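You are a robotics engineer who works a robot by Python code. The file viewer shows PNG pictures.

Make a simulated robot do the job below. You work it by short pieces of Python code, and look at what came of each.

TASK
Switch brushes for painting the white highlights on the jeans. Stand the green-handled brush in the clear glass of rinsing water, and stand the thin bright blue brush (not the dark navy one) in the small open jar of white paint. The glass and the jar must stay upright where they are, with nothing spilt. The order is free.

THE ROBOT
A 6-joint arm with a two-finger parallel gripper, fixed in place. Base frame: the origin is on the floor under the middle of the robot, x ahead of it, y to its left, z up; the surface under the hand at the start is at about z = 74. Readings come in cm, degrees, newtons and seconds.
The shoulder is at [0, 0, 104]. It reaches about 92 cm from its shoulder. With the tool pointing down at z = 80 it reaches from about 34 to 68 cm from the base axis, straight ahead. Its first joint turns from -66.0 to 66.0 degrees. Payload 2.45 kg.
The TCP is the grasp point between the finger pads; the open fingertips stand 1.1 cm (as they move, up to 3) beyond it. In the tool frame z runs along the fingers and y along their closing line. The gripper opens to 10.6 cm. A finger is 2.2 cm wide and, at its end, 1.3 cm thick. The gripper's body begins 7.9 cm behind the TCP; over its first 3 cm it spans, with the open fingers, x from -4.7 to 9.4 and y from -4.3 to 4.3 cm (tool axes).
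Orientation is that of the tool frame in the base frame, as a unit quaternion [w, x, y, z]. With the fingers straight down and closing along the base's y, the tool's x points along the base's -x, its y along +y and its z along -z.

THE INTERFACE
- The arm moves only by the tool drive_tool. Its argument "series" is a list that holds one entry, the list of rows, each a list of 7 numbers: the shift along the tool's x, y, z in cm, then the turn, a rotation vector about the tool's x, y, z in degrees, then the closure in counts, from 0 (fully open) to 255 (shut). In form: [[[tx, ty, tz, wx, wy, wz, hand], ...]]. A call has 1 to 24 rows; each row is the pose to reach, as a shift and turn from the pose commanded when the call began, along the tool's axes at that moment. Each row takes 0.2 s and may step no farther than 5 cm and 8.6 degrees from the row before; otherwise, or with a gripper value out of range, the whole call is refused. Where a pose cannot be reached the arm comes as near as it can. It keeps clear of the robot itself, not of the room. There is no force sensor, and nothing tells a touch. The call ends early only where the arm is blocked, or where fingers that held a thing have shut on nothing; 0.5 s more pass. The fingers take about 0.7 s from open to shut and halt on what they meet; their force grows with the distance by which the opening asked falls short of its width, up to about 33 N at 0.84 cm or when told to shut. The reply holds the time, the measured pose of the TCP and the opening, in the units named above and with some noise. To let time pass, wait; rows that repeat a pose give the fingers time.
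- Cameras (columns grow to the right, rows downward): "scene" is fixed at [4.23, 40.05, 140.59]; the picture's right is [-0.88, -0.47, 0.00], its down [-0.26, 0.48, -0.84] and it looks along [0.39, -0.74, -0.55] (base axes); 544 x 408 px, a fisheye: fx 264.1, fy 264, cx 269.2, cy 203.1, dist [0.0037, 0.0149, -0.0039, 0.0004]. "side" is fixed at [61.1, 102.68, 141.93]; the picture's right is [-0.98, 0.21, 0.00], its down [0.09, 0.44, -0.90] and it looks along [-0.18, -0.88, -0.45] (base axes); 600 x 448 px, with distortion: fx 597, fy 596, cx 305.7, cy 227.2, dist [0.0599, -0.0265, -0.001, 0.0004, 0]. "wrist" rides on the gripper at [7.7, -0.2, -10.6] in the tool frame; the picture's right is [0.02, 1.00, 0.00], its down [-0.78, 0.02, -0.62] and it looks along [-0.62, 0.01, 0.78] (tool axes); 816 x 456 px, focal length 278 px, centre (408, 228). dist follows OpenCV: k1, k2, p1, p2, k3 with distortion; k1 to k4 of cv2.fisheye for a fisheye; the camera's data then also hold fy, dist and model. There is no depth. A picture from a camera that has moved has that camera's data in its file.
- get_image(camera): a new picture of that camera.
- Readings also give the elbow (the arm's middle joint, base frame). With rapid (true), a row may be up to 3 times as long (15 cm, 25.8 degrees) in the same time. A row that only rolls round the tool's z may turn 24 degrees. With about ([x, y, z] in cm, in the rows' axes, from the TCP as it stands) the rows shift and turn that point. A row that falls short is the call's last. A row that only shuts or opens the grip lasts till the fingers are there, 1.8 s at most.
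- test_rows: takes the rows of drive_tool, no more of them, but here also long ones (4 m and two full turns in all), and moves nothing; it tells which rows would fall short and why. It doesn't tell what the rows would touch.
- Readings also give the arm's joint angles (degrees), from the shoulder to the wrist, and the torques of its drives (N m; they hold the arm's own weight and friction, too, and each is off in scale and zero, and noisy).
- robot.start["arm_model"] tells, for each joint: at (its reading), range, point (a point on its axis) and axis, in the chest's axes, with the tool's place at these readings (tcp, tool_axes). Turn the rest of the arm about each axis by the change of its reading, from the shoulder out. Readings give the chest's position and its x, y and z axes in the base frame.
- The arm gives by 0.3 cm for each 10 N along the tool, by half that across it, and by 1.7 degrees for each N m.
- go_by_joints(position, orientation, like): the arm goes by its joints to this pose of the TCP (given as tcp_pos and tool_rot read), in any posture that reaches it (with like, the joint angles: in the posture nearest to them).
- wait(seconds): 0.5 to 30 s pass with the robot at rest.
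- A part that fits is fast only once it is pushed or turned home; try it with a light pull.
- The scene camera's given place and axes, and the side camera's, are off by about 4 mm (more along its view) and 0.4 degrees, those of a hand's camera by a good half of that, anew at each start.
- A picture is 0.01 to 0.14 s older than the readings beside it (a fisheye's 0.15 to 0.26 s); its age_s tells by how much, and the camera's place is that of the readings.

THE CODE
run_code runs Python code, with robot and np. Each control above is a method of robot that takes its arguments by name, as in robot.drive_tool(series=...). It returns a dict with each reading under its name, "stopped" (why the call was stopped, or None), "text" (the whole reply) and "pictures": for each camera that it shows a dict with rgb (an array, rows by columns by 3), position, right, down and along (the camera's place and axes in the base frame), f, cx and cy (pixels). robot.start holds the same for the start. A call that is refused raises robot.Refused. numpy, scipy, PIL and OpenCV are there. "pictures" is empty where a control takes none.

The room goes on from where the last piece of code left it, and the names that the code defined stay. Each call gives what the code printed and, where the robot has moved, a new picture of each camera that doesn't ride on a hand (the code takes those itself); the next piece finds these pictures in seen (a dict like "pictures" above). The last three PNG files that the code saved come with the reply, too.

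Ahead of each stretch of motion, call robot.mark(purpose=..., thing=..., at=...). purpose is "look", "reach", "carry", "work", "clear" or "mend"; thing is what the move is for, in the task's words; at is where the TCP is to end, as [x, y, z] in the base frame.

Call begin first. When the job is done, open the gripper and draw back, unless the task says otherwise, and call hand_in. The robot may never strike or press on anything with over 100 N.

Request:
begin()

```text
The code runs in /workdir/runs/start0.
clock: 0.0
tcp_pos: [39.5, 19.91, 109.64]
tool_rot: [-0.001, 0.0, 1.0, 0.0]
gripper_width: 10.6
joint angles: [-26.8, 10.3, 0.0, 94.7, 0.0, 90.0, 26.8]
joint torques: [-0.31, -10.7, 0.14, -9.84, 0.06, -0.05, 0.07]
elbow: [5.23, 2.43, 134.55]
chest position: [0.08, -0.08, 103.96]
chest axes: [[1.0, -0.0002, 0.0], [0.0002, 1.0, 0.0], [0.0, 0.0, 1.0]]
at 0 s; pictures: scene, side
```

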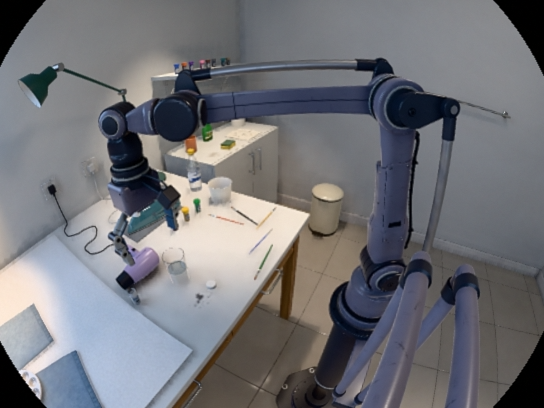

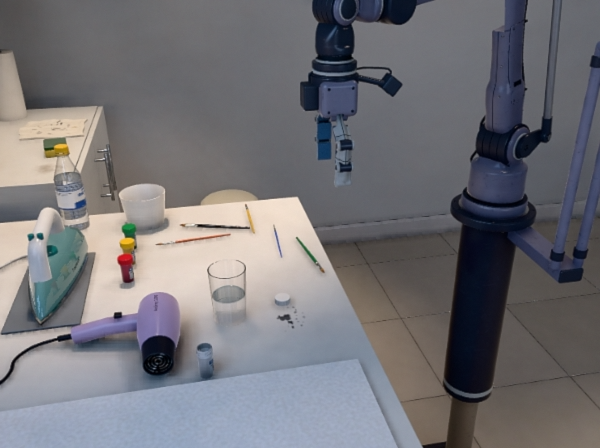

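```python
from PIL import Image
import cv2, json
print(robot.start.keys())
print(robot.start['text'])
print(robot.start['arm_model'])
P={}
for c in ['scene','side','wrist']:
    r=robot.get_image(camera=c)
    p=r['pictures'][c]; P[c]=p
    print({k:v for k,v in p.items() if k!='rgb'})
def crop(p,box,s,name):
    im=Image.fromarray(p['rgb']).crop(box); im=im.resize((int(im.width*s),int(im.height*s)),Image.BICUBIC); im.save(name)
crop(P['side'],(130,180,370,400),5,'a.png')
crop(P['scene'],(100,170,320,330),6,'b.png')
crop(P['wrist'],(0,0,816,456),2,'c.png')
```

```text
dict_keys(['stopped', 'text', 'clock', 'tcp_pos', 'tool_rot', 'gripper_width', 'joint angles', 'joint torques', 'elbow', 'chest position', 'chest axes', 'pictures', 'arm_model'])
clock: 0.0
tcp_pos: [39.5, 19.91, 109.64]
tool_rot: [-0.001, 0.0, 1.0, 0.0]
gripper_width: 10.6
joint angles: [-26.8, 10.3, 0.0, 94.7, 0.0, 90.0, 26.8]
joint torques: [-0.31, -10.7, 0.14, -9.84, 0.06, -0.05, 0.07]
elbow: [5.23, 2.43, 134.55]
chest position: [0.08, -0.08, 103.96]
chest axes: [[1.0, -0.0002, 0.0], [0.0002, 1.0, 0.0], [0.0, 0.0, 1.0]]
{'at': [-26.78, 10.27, 0.0, 94.71, 0.02, 89.98, 26.79], 'range': [[-64.0, 64.0], [-52.0, 84.0], [0.0, 0.0], [28.0, 167.0], [-164.0, 164.0], [-115.0, 115.0], [-172.0, 172.0]], 'point': [[0.0, 0.0, -11.5], [0.0, 0.0, 0.0], [1.49, 0.75, 9.21], [4.97, 2.51, 30.7], [30.59, 15.44, 28.34], [39.52, 19.94, 28.34], [39.52, 19.95, 21.94]], 'axis': [[0.0, 0.0, -1.0], [0.0, 0.0, 0.0], [0.0, 0.0, 0.0], [0.0, 0.0, 0.0], [0.8928, 0.4505, 0.0], [-0.4505, 0.8928, 0.0003], [0.0002, 0.0004, -1.0]], 'slides': [False, False, False, False, False, False, False], 'tcp': [39.52, 19.95, 5.74], 'tool_axes': [[-1.0, 0.0001, -0.0002], [0.0001, 1.0, 0.0004], [0.0002, 0.0004, -1.0]]}
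{'position': array([  4.23,  40.05, 140.59]), 'right': array([-0.8837, -0.4681,  0.    ]), 'down': array([-0.2567,  0.4845, -0.8363]), 'along': array([ 0.3915, -0.739 , -0.5483]), 'f': 264.1, 'cx': 269.2, 'cy': 203.1, 'fy': 264.0, 'dist': array([ 0.0037,  0.0149, -0.0039,  0.0004]), 'model': 'fisheye', 'age_s': 0.253}
{'position': array([ 61.1 , 102.68, 141.93]), 'right': array([-0.9787,  0.2053,  0.    ]), 'down': array([ 0.0915,  0.436 , -0.8953]), 'along': array([-0.1838, -0.8762, -0.4455]), 'f': 597.0, 'cx': 305.7, 'cy': 227.2, 'fy': 596.0, 'dist': array([ 0.0599, -0.0265, -0.001 ,  0.0004,  0.    ]), 'model': 'radial', 'age_s': 0.06}
{'position': array([ 31.83,  19.58, 120.24]), 'right': array([-0.0211,  0.9998,  0.0023]), 'down': array([0.7829, 0.015 , 0.6219]), 'along': array([ 0.6217,  0.0149, -0.7831]), 'f': 278.4, 'cx': 408.0, 'cy': 228.0, 'age_s': 0.031}
at 0 s; pictures: a.png, b.png, c.png
```

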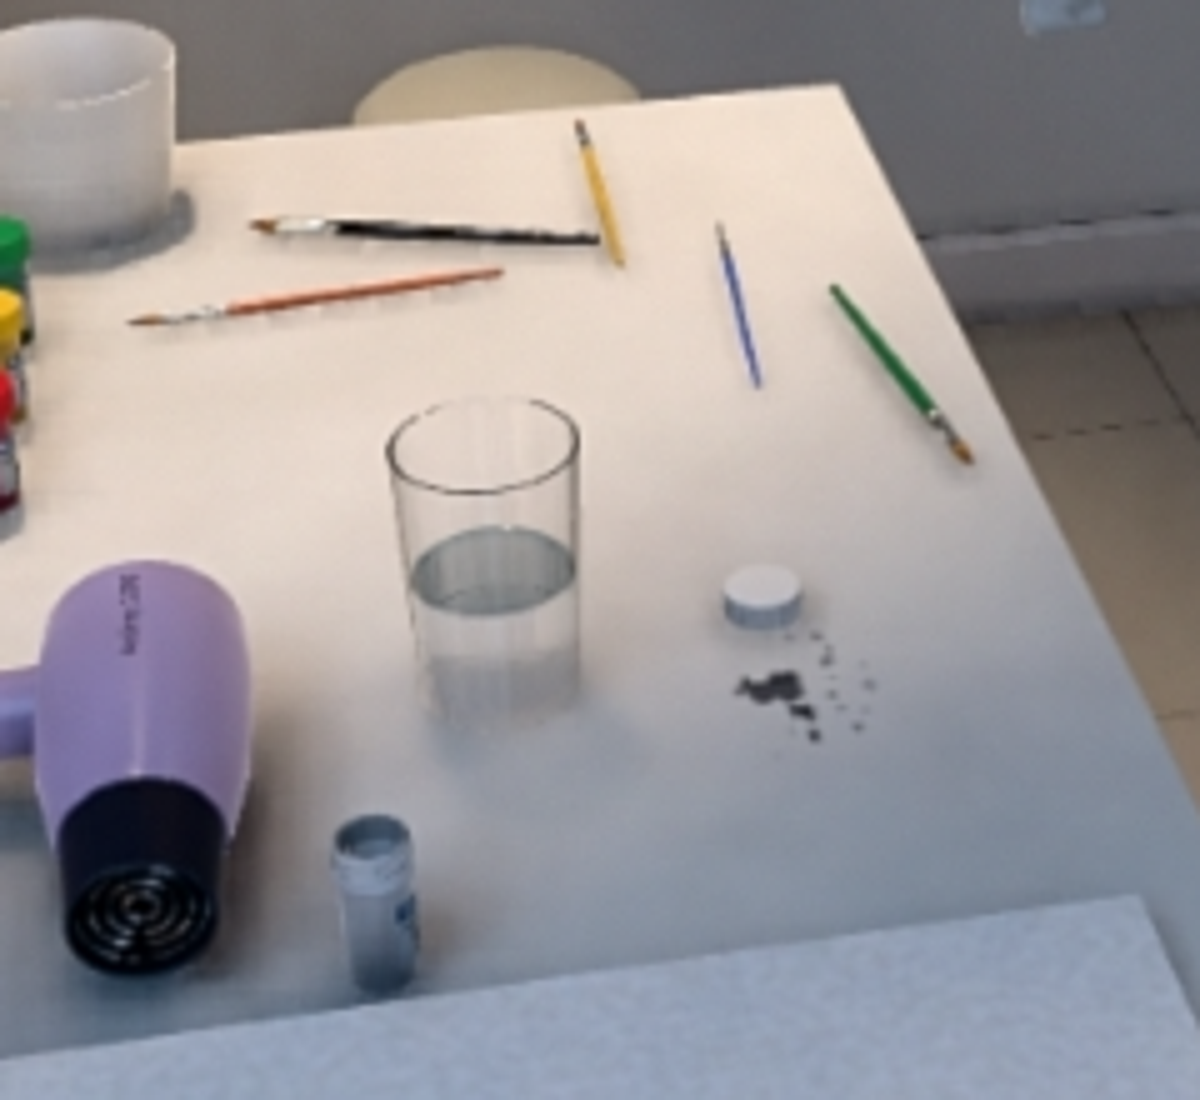

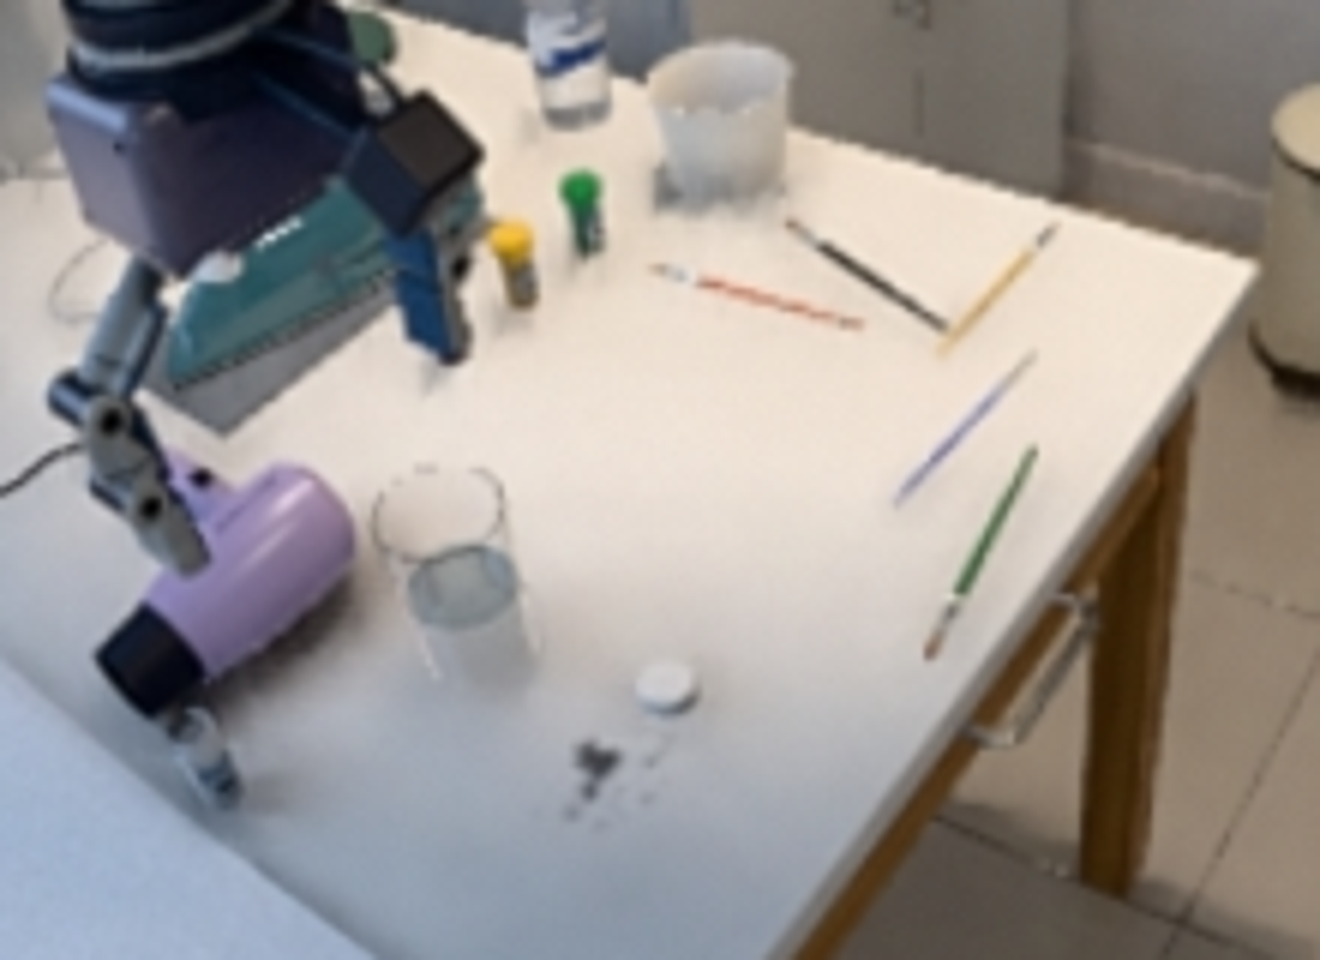

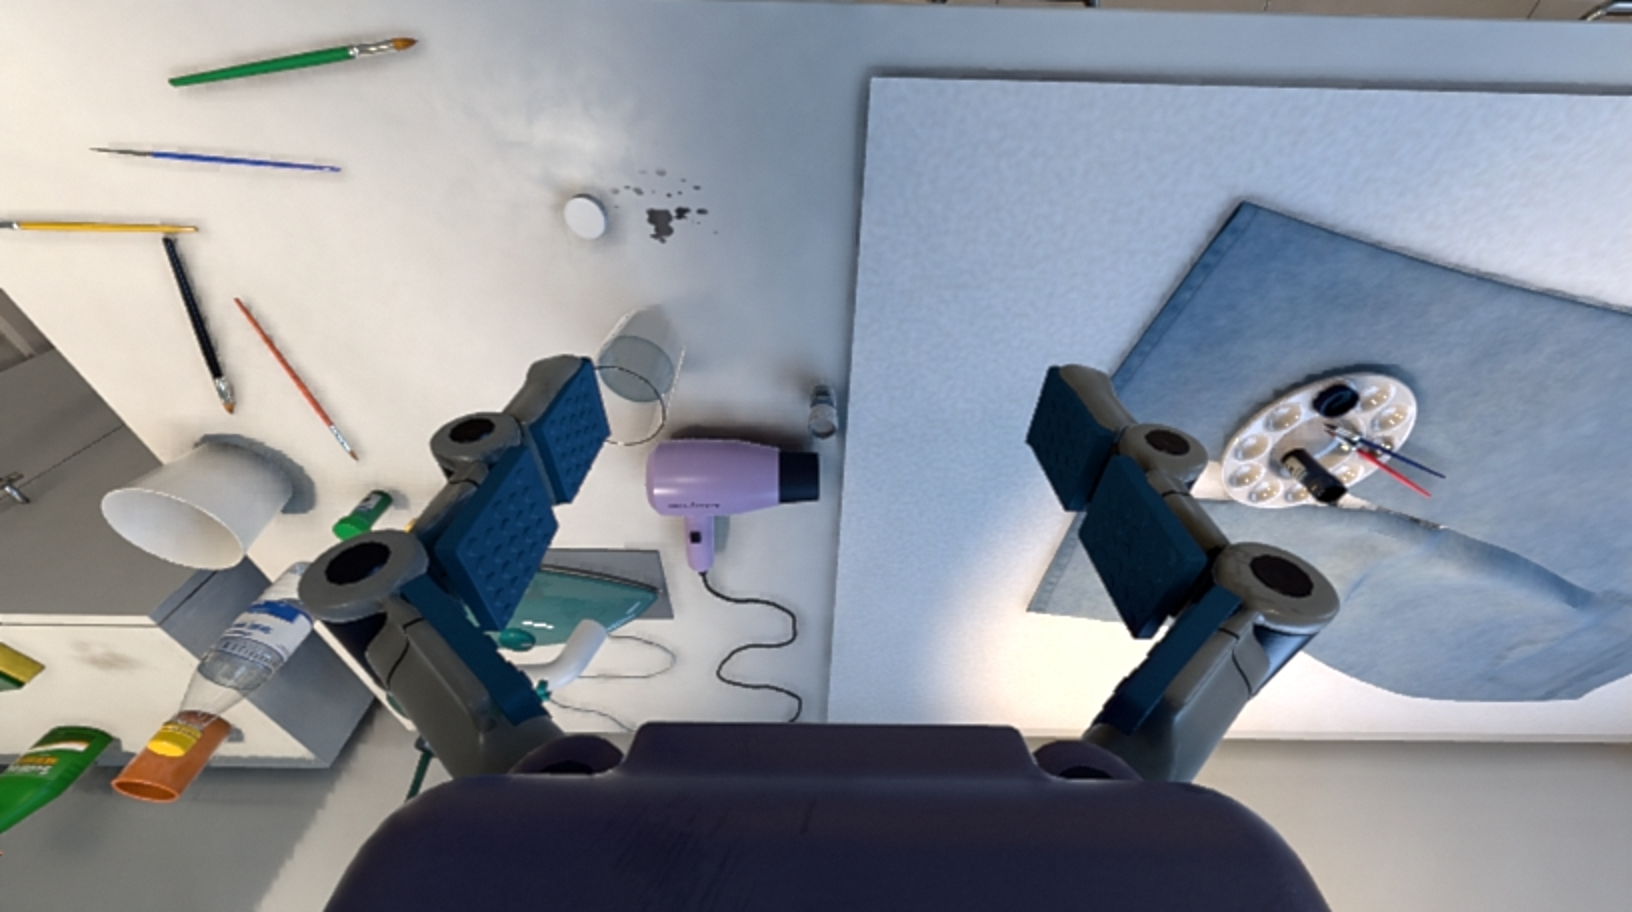

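```python
from scipy.spatial.transform import Rotation as Rot
def KD(p):
    K=np.array([[p['f'],0,p['cx']],[0,p.get('fy',p['f']),p['cy']],[0,0,1.]])
    return K,np.array(p.get('dist',np.zeros(5)),float)
def Rc(p): return np.array([p['right'],p['down'],p['along']],float).T
def ray(p,uv):
    K,D=KD(p); a=np.array(uv,float).reshape(1,1,2)
    if p.get('model')=='fisheye': n=cv2.fisheye.undistortPoints(a,K,D)
    else: n=cv2.undistortPoints(a,K,D)
    d=Rc(p)@np.array([n[0,0,0],n[0,0,1],1]); return np.array(p['position'],float),d/np.linalg.norm(d)
def proj(p,X):
    K,D=KD(p); X=np.atleast_2d(np.array(X,float)); Y=((X-p['position'])@Rc(p)).reshape(-1,1,3)
    if p.get('model')=='fisheye': u,_=cv2.fisheye.projectPoints(Y,np.zeros(3),np.zeros(3),K,D)
    else: u,_=cv2.projectPoints(Y,np.zeros(3),np.zeros(3),K,D)
    return u.reshape(-1,2)
def onz(p,uv,z):
    o,d=ray(p,uv); return o+d*(z-o[2])/d[2]
def tri(obs):
    A=np.zeros((3,3));b=np.zeros(3);L=[]
    for p,uv in obs:
        o,d=ray(p,uv);M=np.eye(3)-np.outer(d,d);A+=M;b+=M@o;L.append((M,o))
    X=np.linalg.solve(A,b);return X,[round(float(np.linalg.norm(M@(X-o))),2) for M,o in L]
np.set_printoptions(precision=2,suppress=True)
S=lambda u,v:(P['side'],(130+u/5-.5,180+v/5-.5))
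C=lambda u,v:(P['scene'],(100+u/6-.5,170+v/6-.5))
W=lambda u,v:(P['wrist'],(u/2-.5,v/2-.5))
pts={'g_end':[S(833,287),C(1035,447),W(169,82)],'g_tip':[S(970,464),C(928,660),W(417,41)],
'g_fer':[S(931,412),C(956,595),W(353,52)],
'b_end':[S(759,388),C(895,505),W(341,170)],'b_tip':[S(719,222),C(1036,351),W(90,149)],
'lid':[S(763,586),C(665,683),W(583,217)],'jar':[S(372,837),W(823,421)],
'glass':[S(484,445),C(440,515),W(620,405)],'water':[S(494,571),C(462,587),W(636,368)],
'red_end':[S(503,272),C(864,325),W(237,298)],'red_tip':[S(128,323),C(648,266),W(357,460)],
'y_end':[S(622,266),C(940,352),W(197,230)],
'board':[S(1138,895),W(872,77)]}
for k,o in pts.items():
    print(k,tri(o),[onz(p,uv,74.3) for p,uv in o])
crop(P['wrist'],(30,0,230,110),7,'a.png')
crop(P['wrist'],(280,130,440,250),8,'b.png')
crop(P['side'],(180,325,230,390),14,'c.png')
```

```text
g_end (array([ 36.74, -23.88,  75.3 ]), [0.22, 0.37, 0.49]) [array([ 36.61, -25.56,  74.3 ]), array([ 37.62, -25.21,  74.3 ]), array([ 36.37, -24.61,  74.3 ])]
g_tip (array([34.08, -6.3 , 75.18]), [0.21, 0.23, 0.38]) [array([33.95, -7.63, 74.3 ]), array([34.72, -7.1 , 74.3 ]), array([33.74, -6.69, 74.3 ])]
g_fer (array([ 34.82, -10.66,  75.52]), [0.26, 0.41, 0.51]) [array([ 34.62, -12.48,  74.3 ]), array([ 35.77, -12.02,  74.3 ]), array([ 34.42, -11.21,  74.3 ])]
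b_end (array([ 41.9 , -15.67,  74.79]), [0.16, 0.48, 0.45]) [array([ 41.9 , -16.29,  74.3 ]), array([ 42.59, -16.65,  74.3 ]), array([ 41.64, -15.64,  74.3 ])]
b_tip (array([ 41.  , -32.4 ,  75.19]), [0.23, 0.43, 0.54]) [array([ 40.96, -33.91,  74.3 ]), array([ 41.98, -33.74,  74.3 ]), array([ 40.62, -33.22,  74.3 ])]
lid (array([44.76,  2.3 , 75.82]), [0.18, 0.44, 0.56]) [array([44.56,  0.16, 74.3 ]), array([46.23,  1.41, 74.3 ]), array([44.63,  1.6 , 74.3 ])]
jar (array([60.8 , 20.62, 79.28]), [0.51, 0.51]) [array([61.19, 13.5 , 74.3 ]), array([63.68, 20.96, 74.3 ])]
glass (array([55.63,  5.3 , 85.26]), [0.19, 0.41, 0.58]) [array([ 54.78, -13.7 ,  74.3 ]), array([66.47, -1.74, 74.3 ]), array([62.17,  1.02, 74.3 ])]
water (array([55.62,  5.26, 79.78]), [0.14, 0.54, 0.64]) [array([55.29, -3.26, 74.3 ]), array([61.01,  2.03, 74.3 ]), array([58.01,  3.33, 74.3 ])]
red_end (array([ 52.28, -29.21,  75.11]), [0.21, 0.66, 0.71]) [array([ 52.35, -30.52,  74.3 ]), array([ 53.68, -30.72,  74.3 ]), array([ 51.87, -29.59,  74.3 ])]
red_tip (array([ 70.27, -28.22,  74.61]), [0.1, 0.61, 0.68]) [array([ 70.41, -28.81,  74.3 ]), array([ 71.46, -29.03,  74.3 ]), array([ 69.64, -28.09,  74.3 ])]
y_end (array([ 46.52, -29.11,  74.95]), [0.2, 0.66, 0.54]) [array([ 46.48, -29.96,  74.3 ]), array([ 47.59, -30.63,  74.3 ]), array([ 46.24, -29.25,  74.3 ])]
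board (array([35.18, 23.39, 75.12]), [0.17, 0.17]) [array([35.02, 22.35, 74.3 ]), array([35.08, 23.52, 74.3 ])]
at 0 s; pictures: a.png, b.png, c.png
```

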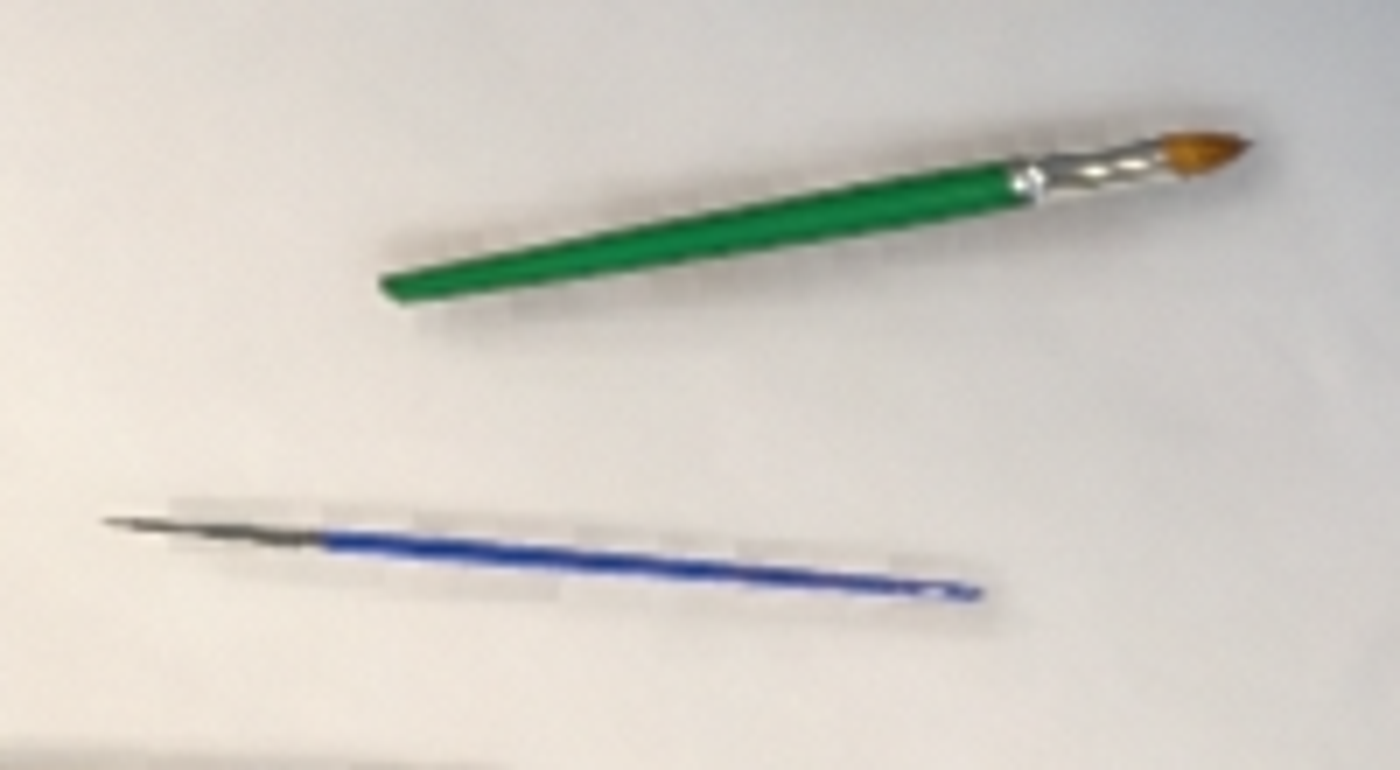

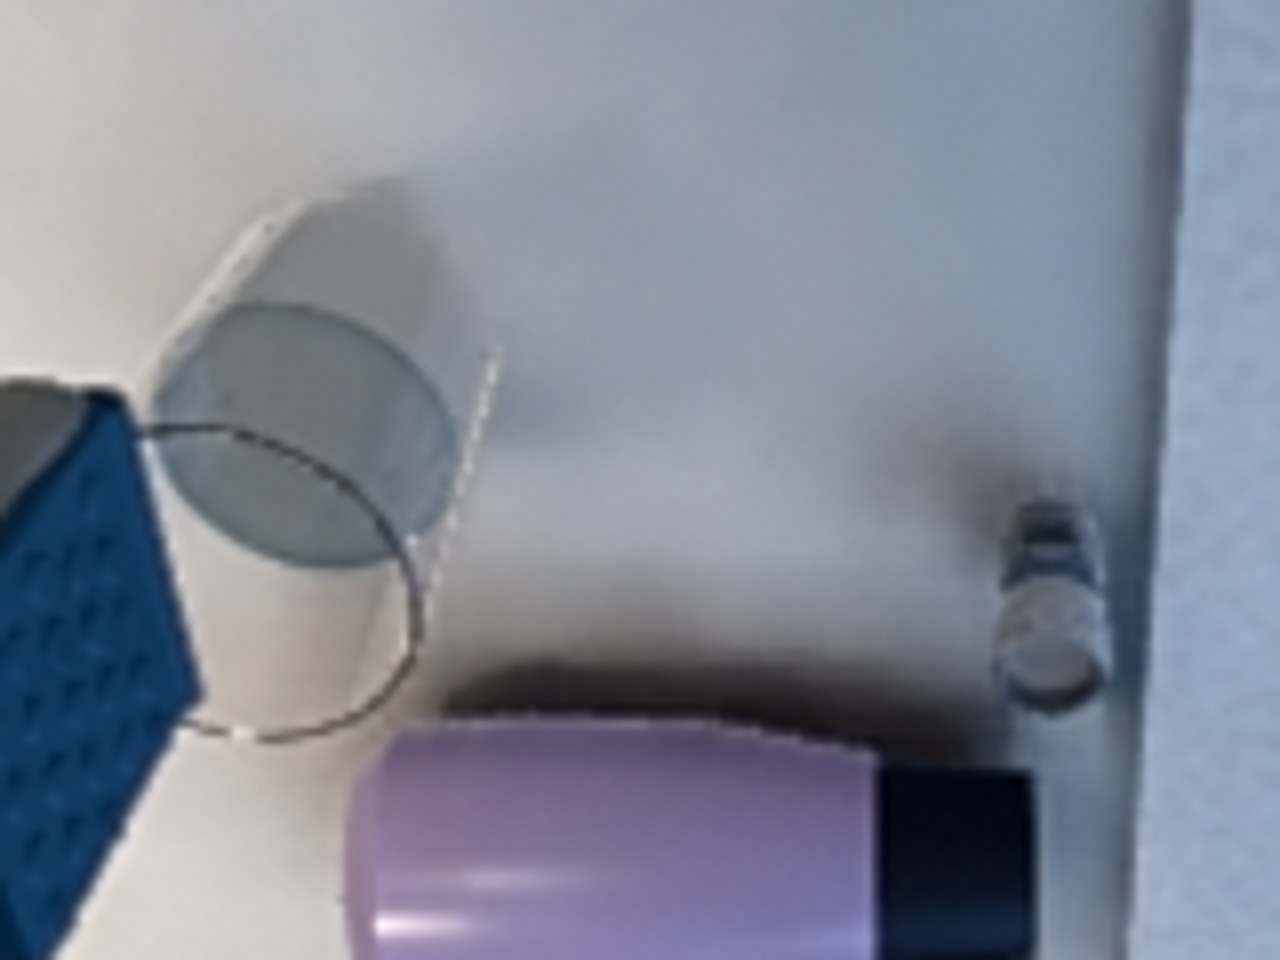

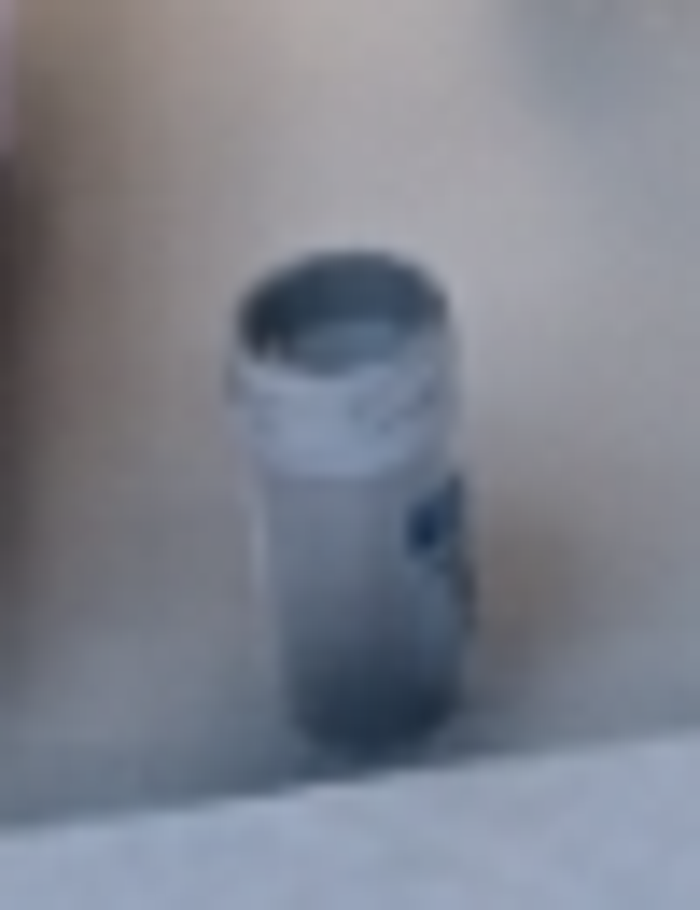

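```python
def avg(c,n=6):
    ims=[];ps=[];rs=[]
    for i in range(n):
        r=robot.get_image(camera=c);p=r['pictures'][c];ims.append(p['rgb'].astype(float));ps.append(p);rs.append(r)
    p=dict(ps[-1]);p['rgb']=np.clip(np.mean(ims,0)+.5,0,255).astype(np.uint8)
    for k in ['position','right','down','along']: p[k]=np.mean([q[k] for q in ps],0)
    p['all_pos']=np.array([q['position'] for q in ps])
    p['r']={k:v for k,v in rs[-1].items() if k!='pictures'}
    return p
W0=avg('wrist');S0=avg('side');C0=avg('scene')
print(W0['all_pos'],W0['r'])
crop(W0,(200,160,330,320),7,'a.png')
crop(W0,(490,160,620,320),7,'b.png')
crop(S0,(290,50,410,200),7,'c.png')
```

```text
[[ 31.83  19.58 120.24]
 [ 31.83  19.58 120.24]
 [ 31.83  19.58 120.24]
 [ 31.83  19.58 120.24]
 [ 31.83  19.58 120.24]
 [ 31.83  19.58 120.24]] {'stopped': None, 'text': 'taken', 'taken': ''}
at 0 s; pictures: a.png, b.png, c.png
```

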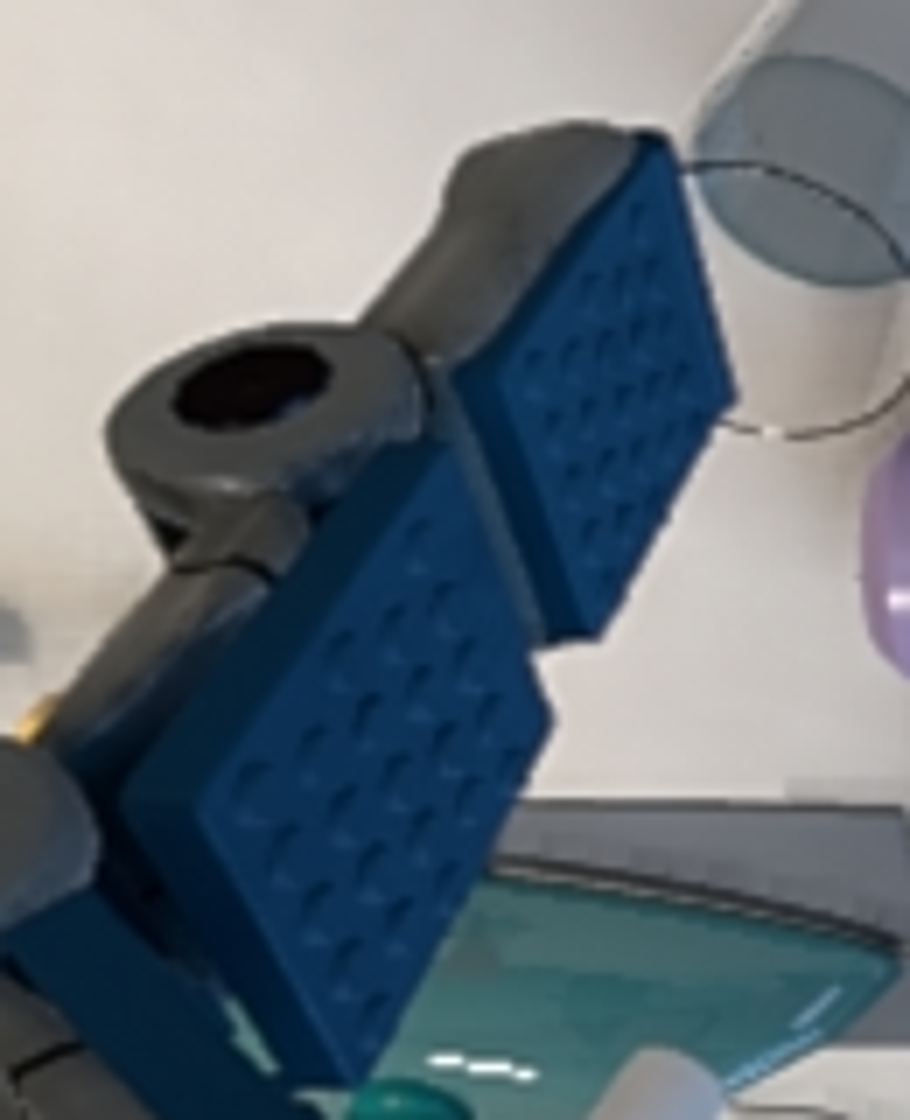

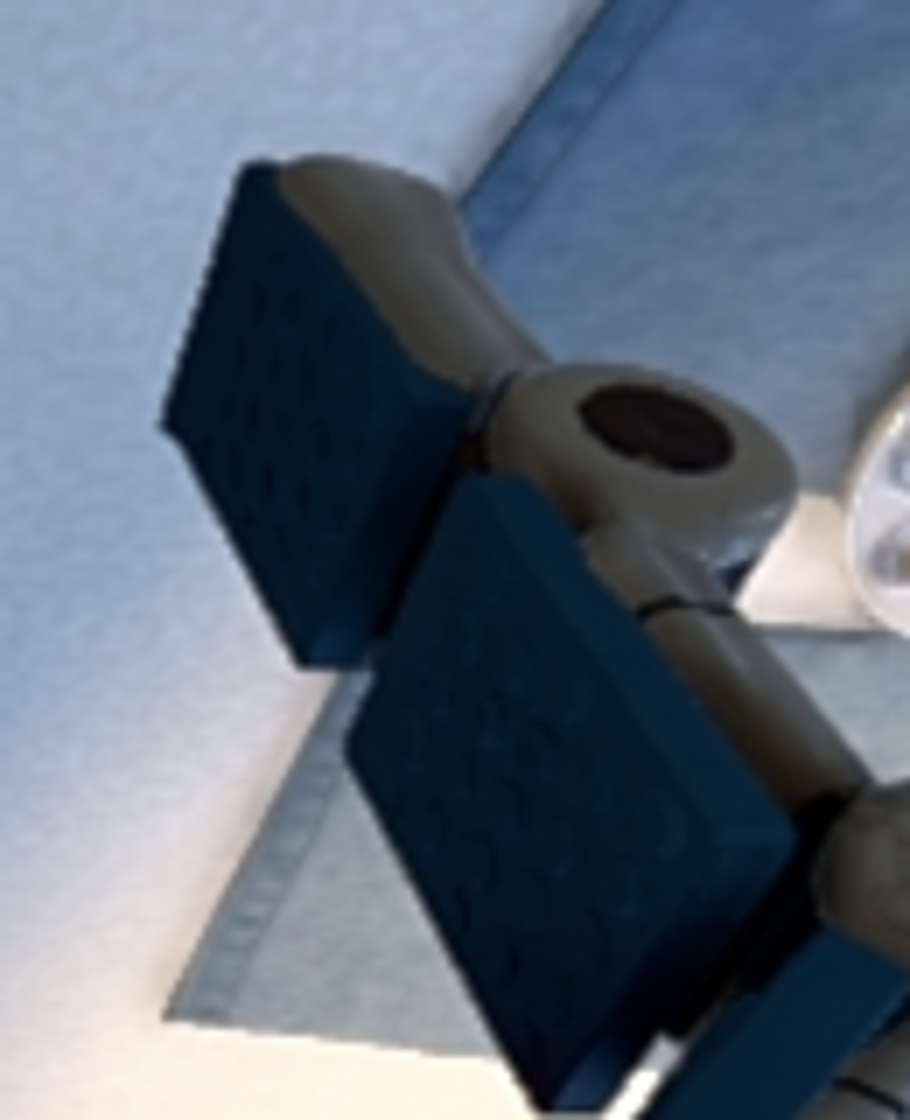

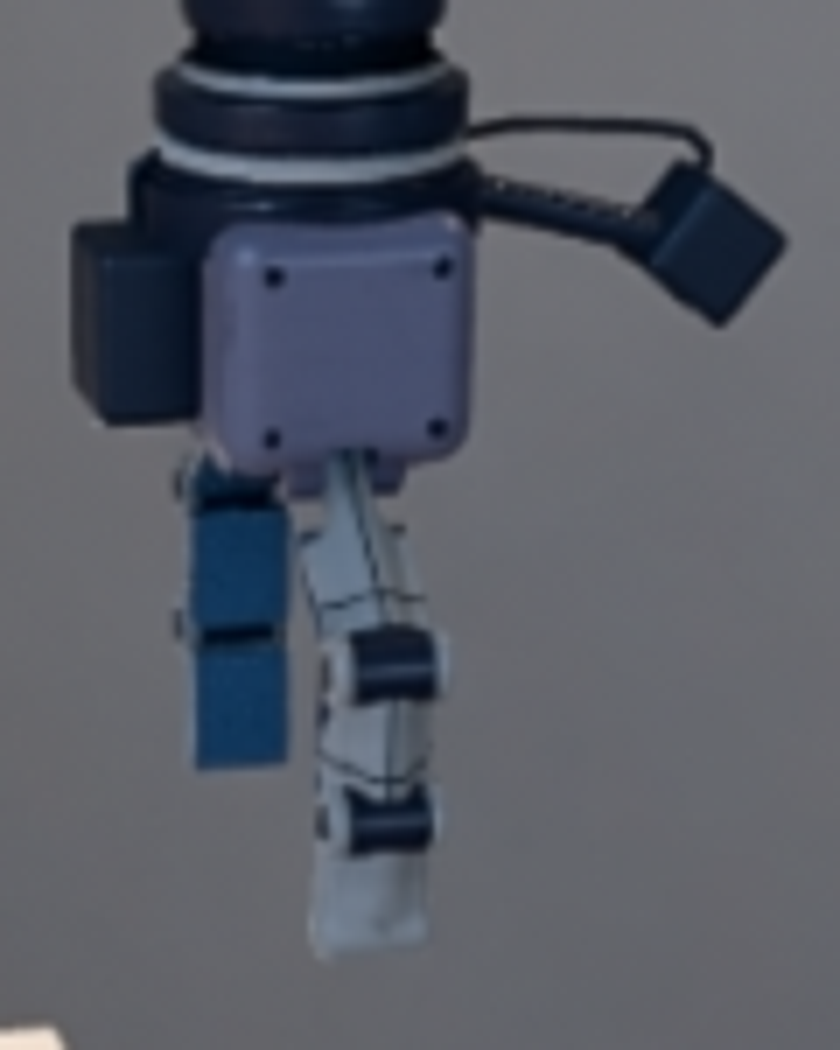

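```python
def q2R(q): return Rot.from_quat([q[1],q[2],q[3],q[0]]).as_matrix()
def R2q(R): q=Rot.from_matrix(R).as_quat(); return [q[3],q[0],q[1],q[2]]
p0=np.array(robot.start['tcp_pos']);R0=q2R(robot.start['tool_rot'])
cam_t=R0.T@(W0['position']-p0); cam_R=R0.T@Rc(W0)
print(cam_t,np.round(cam_R,4).tolist())
WT=dict(position=cam_t,right=cam_R[:,0],down=cam_R[:,1],along=cam_R[:,2],f=278.4,cx=408,cy=228)
def pair(ul,ur,w):
    o,d1=ray(WT,ul);o,d2=ray(WT,ur)
    s=np.linalg.lstsq(np.c_[-d1,d2],np.array([0,w,0]),rcond=None)[0]
    return o+s[0]*d1,o+s[1]*d2
for l,r in [((667,137),(243,165)),((737,400),(162,428)),((600,638),(300,668)),((493,372),(425,392))]:
    print(pair((200+l[0]/7-.5,160+l[1]/7-.5),(490+r[0]/7-.5,160+r[1]/7-.5),10.6))
def unit(v): v=np.array(v,float); return v/np.linalg.norm(v)
def graspR(d,t):
    d=unit([d[0],d[1],0]);t=np.radians(t)
    z=d*np.sin(t)+np.array([0,0,-np.cos(t)]);x=d*np.cos(t)+np.array([0,0,np.sin(t)])
    return np.c_[x,np.cross(z,x),z]
def placeR(az,el):
    a=np.radians(az);e=np.radians(el);h=np.array([np.cos(a),np.sin(a),0])
    z=h*np.cos(e)+np.array([0,0,-np.sin(e)]);x=-h*np.sin(e)+np.array([0,0,-np.cos(e)])
    return np.c_[x,np.cross(z,x),z]
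cur={'p':p0.copy(),'R':R0.copy(),'h':0}
def row(p,R,h,base=None):
    b=base or cur
    return [float(v) for v in np.r_[b['R'].T@(np.array(p)-b['p']),np.degrees(Rot.from_matrix(b['R'].T@R).as_rotvec())]]+[int(round(h))]
Rb=graspR([-0.9,-16.7],25);Rg=graspR([-2.66,17.6],25)
for n,(p,R) in {'blue':((41.6,-19,77.5),Rb),'blue_up':((41.6,-15,87),Rb),'green':((36.2,-21,77.5),Rg),'green_up':((36.8,-25,87),Rg),
   'jar':((58.5,20,87),placeR(18,35)),'jar_up':((58.5,20,95),placeR(18,25)),'glass':((56,5.3,89),placeR(5,50)),'glass_up':((54,5.3,102),placeR(5,35))}.items():
    print(n,robot.test_rows(series=[[row(p,R,0)]])['text'])
```

```text
[  7.69  -0.33 -10.58] [[0.0211, -0.7817, -0.6233], [0.9998, 0.015, 0.0149], [-0.0023, -0.6235, 0.7819]]
(array([ 1.37, -5.37,  0.82]), array([1.37, 5.23, 0.82]))
(array([-0.77, -5.36,  0.82]), array([-0.8 ,  5.24,  0.8 ]))
(array([-0.56, -5.37, -1.9 ]), array([-0.59,  5.23, -1.93]))
(array([ 1.52, -5.36, -2.04]), array([ 1.57,  5.24, -2.01]))
blue every row is in reach
blue_up every row is in reach
green every row is in reach
green_up every row is in reach
jar every row is in reach
jar_up every row is in reach
glass every row is in reach
glass_up every row is in reach
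at 0 s; pictures: scene, side
```

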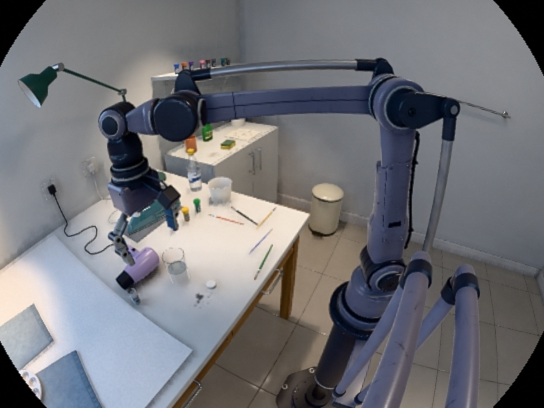

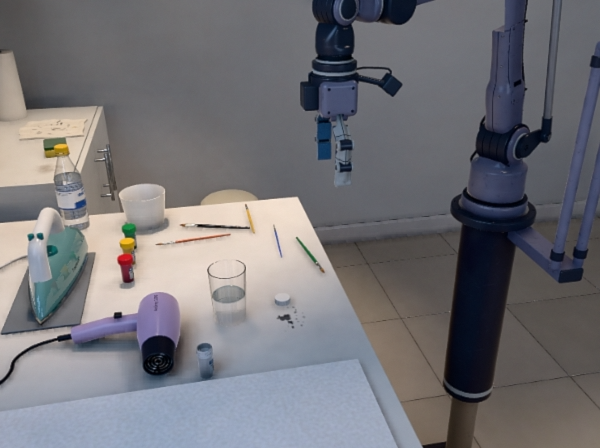

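```python
from scipy.spatial.transform import Slerp
log=[]
def ease(n,a=0.3):
    t=np.linspace(0,1,2001);v=np.minimum(1,np.minimum(t,1-t)/a+0.08);s=np.cumsum(v);s=(s-s[0])/(s[-1]-s[0])
    return np.interp(np.arange(1,n+1)/n,t,s)
def line(p,R,h,n,a=0.3):
    sl=Slerp([0,1],Rot.from_matrix([cur['R'],R]))
    return [(cur['p']+(np.array(p)-cur['p'])*s,sl(min(s,1)).as_matrix(),cur['h']+(h-cur['h'])*s) for s in ease(n,a)]
def steps(path):
    pp,RR=cur['p'],cur['R'];o=[]
    for p,R,h in path:
        o.append((np.linalg.norm(p-pp),np.degrees(Rot.from_matrix(RR.T@R).magnitude())));pp,RR=p,R
    return np.array(o)
def go(path):
    rows=[row(*w) for w in path]
    r=robot.drive_tool(series=[rows])
    cur.update(p=np.array(path[-1][0],float),R=path[-1][1],h=int(round(path[-1][2])))
    Rm=q2R(r['tool_rot'])
    print(r['text']);print('stopped',r['stopped'],'dp',np.array(r['tcp_pos'])-cur['p'],'dR',np.degrees(Rot.from_matrix(Rm@cur['R'].T).as_rotvec()))
    log.append((dict(cur),r));return r
g_end=np.array([36.4,-24.0,74.9]);g_tip=np.array([33.8,-6.4,74.9])
gd=unit(g_tip-g_end);Rg=graspR(gd,25)
gp=g_end+gd*4.0
corner=np.array([-1.1,0,3.0])
pg=gp-Rg@np.array([-0.7,0,2.8])
pre=pg-Rg[:,2]*7
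print(pg,pre)
path=line(pre,Rg,185,15);print(steps(path).max(0))
robot.mark(purpose='reach',thing='green-handled brush',at=[float(v) for v in pg])
r=go(path)
W1=avg('wrist');S1=avg('side');C1=avg('scene')
crop(W1,(0,0,816,456),2,'a.png')
crop(S1,(240,120,380,290),6,'b.png')
```

```text
[ 35.9  -20.59  77.73] [ 36.33 -23.51  84.08]
[4.51 7.57]
clock: 3.5
tcp_pos: [36.58, -23.54, 84.28]
tool_rot: [-0.163, 0.637, 0.739, 0.145]
gripper_width: 3.02
joint angles: [41.2, 43.8, 0.0, 139.7, 17.2, 108.7, 43.2]
joint torques: [-0.34, -14.28, -0.09, -6.99, 0.4, 0.36, 0.01]
elbow: [16.25, -14.19, 126.33]
joints allow a turn about the tool's z of: [120.0, -210.0]
chest position: [0.08, -0.08, 103.96]
chest axes: [[1.0, 0.0, 0.0], [0.0, 1.0, 0.0], [0.0, 0.0, 1.0]]
stopped None dp [ 0.25 -0.03  0.2 ] dR [ 0.26 -0.35 -0.01]
at 4 s; pictures: scene, side, a.png, b.png
```

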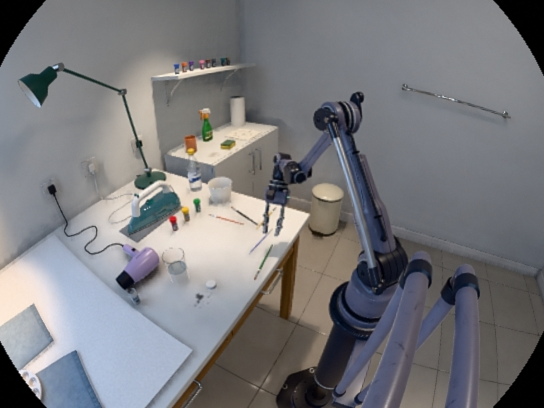

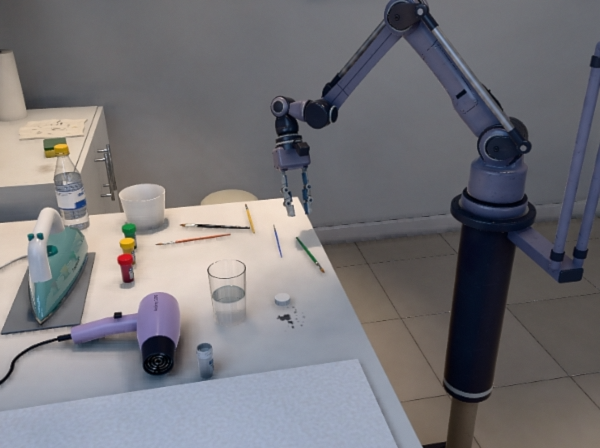

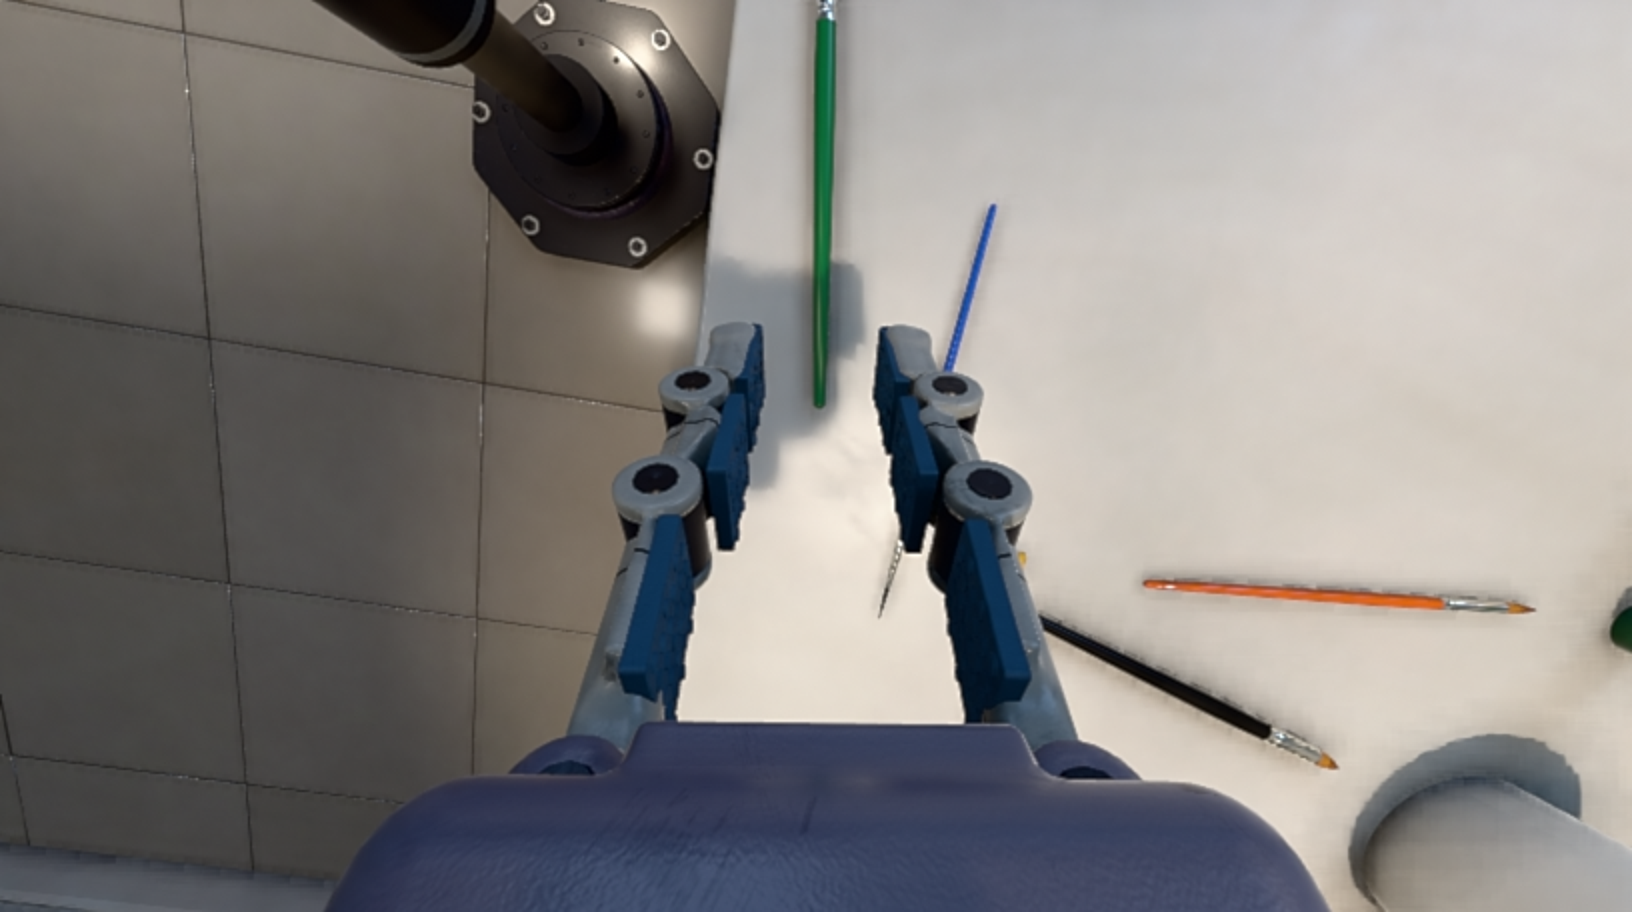

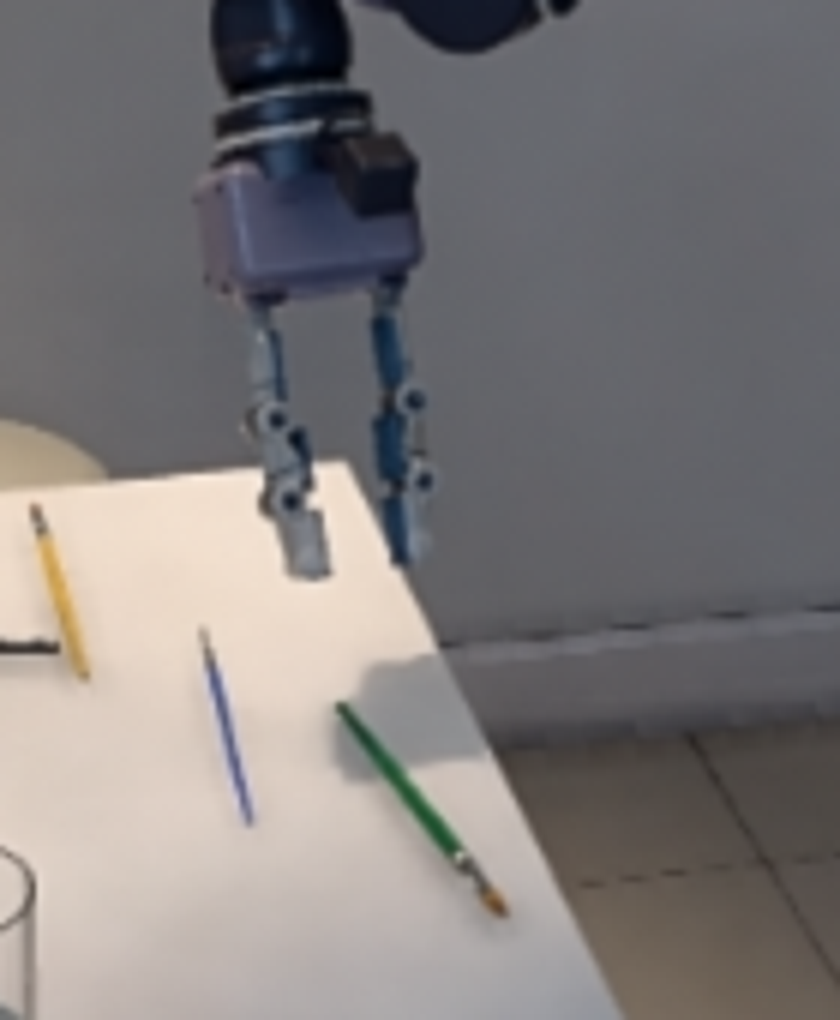

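```python
def sheet(items,name,half=10,s=12,cols=6):
    from PIL import ImageDraw
    w=(2*half+1)*s;rows=(len(items)+cols-1)//cols
    out=Image.new('RGB',(cols*(w+4),rows*(w+4)),'white')
    for i,(lab,p,uv) in enumerate(items):
        M=np.array([[1/s,0,uv[0]-(w-1)/2/s],[0,1/s,uv[1]-(w-1)/2/s]])
        im=Image.fromarray(cv2.warpAffine(p['rgb'],M,(w,w),flags=cv2.INTER_CUBIC|cv2.WARP_INVERSE_MAP))
        d=ImageDraw.Draw(im);c=(w-1)/2
        for a,b in [((c-14,c),(c-5,c)),((c+5,c),(c+14,c)),((c,c-14),(c,c-5)),((c,c+5),(c,c+14))]: d.line([a,b],fill=(255,0,255))
        d.text((3,3),lab,fill=(255,0,0));out.paste(im,((i%cols)*(w+4),(i//cols)*(w+4)))
    out.save(name)
V={'S':S0,'C':C0,'W0':W0,'W1':W1,'C1':C1}
s_=lambda u,v:(130+u/5-.5,180+v/5-.5)
c_=lambda u,v:(100+u/6-.5,170+v/6-.5)
w_=lambda u,v:(u/2-.5,v/2-.5)
O={'g_end':{'S':s_(833,287),'C':c_(1035,447),'W0':w_(171,82),'W1':w_(819,406)},
'g_tip':{'S':s_(970,464),'C':c_(928,660),'W0':w_(417,41)},
'g_fer':{'S':s_(931,412),'C':c_(956,595),'W0':w_(350,52),'W1':w_(826,19)},
'b_end':{'S':s_(759,388),'C':c_(895,505),'W0':w_(341,170),'W1':w_(993,205)},
'b_tip':{'S':s_(719,222),'C':c_(1036,351),'W0':w_(90,149),'W1':w_(880,617)},
'r_end':{'S':s_(503,272),'C':c_(864,325),'W0':w_(237,298),'W1':w_(1144,583)},
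'r_tip':{'S':s_(128,323),'C':c_(648,266),'W0':w_(357,460),'W1':w_(1535,610)},
'k_tip':{'S':s_(249,225),'C':c_(786,220),'W0':w_(232,414),'W1':w_(1337,768)},
'k_fer':{'S':s_(334,227),'C':c_(820,246),'W0':w_(219,378),'W1':w_(1269,733)},
'r_fer':{'S':s_(228,310),'C':c_(699,281),'W0':w_(331,426),'W1':w_(1445,603)},
'lid':{'S':s_(763,586),'C':c_(665,683),'W0':w_(583,217)},
'water':{'S':s_(494,571),'C':c_(462,587),'W0':w_(636,368.5)},
'glass':{'S':s_(484,445),'C':c_(440,515)},
'jar':{'S':s_(372,837),'W0':w_(822.5,424)},
'board':{'S':s_(1138,895),'W0':w_(872,77),'C':(192,349)},
}
it=[(k+' '+c,V[c],uv) for k,o in O.items() for c,uv in o.items()]
sheet(it[:27],'a.png');sheet(it[27:],'b.png')
crop(W1,(340,150,480,250),10,'c.png')
print(W1['position'],np.array(r['tcp_pos'])+q2R(r['tool_rot'])@cam_t)
```

```text
[ 36.02 -21.13  96.8 ] [ 35.81 -21.18  97.13]
at 4 s; pictures: a.png, b.png, c.png
```

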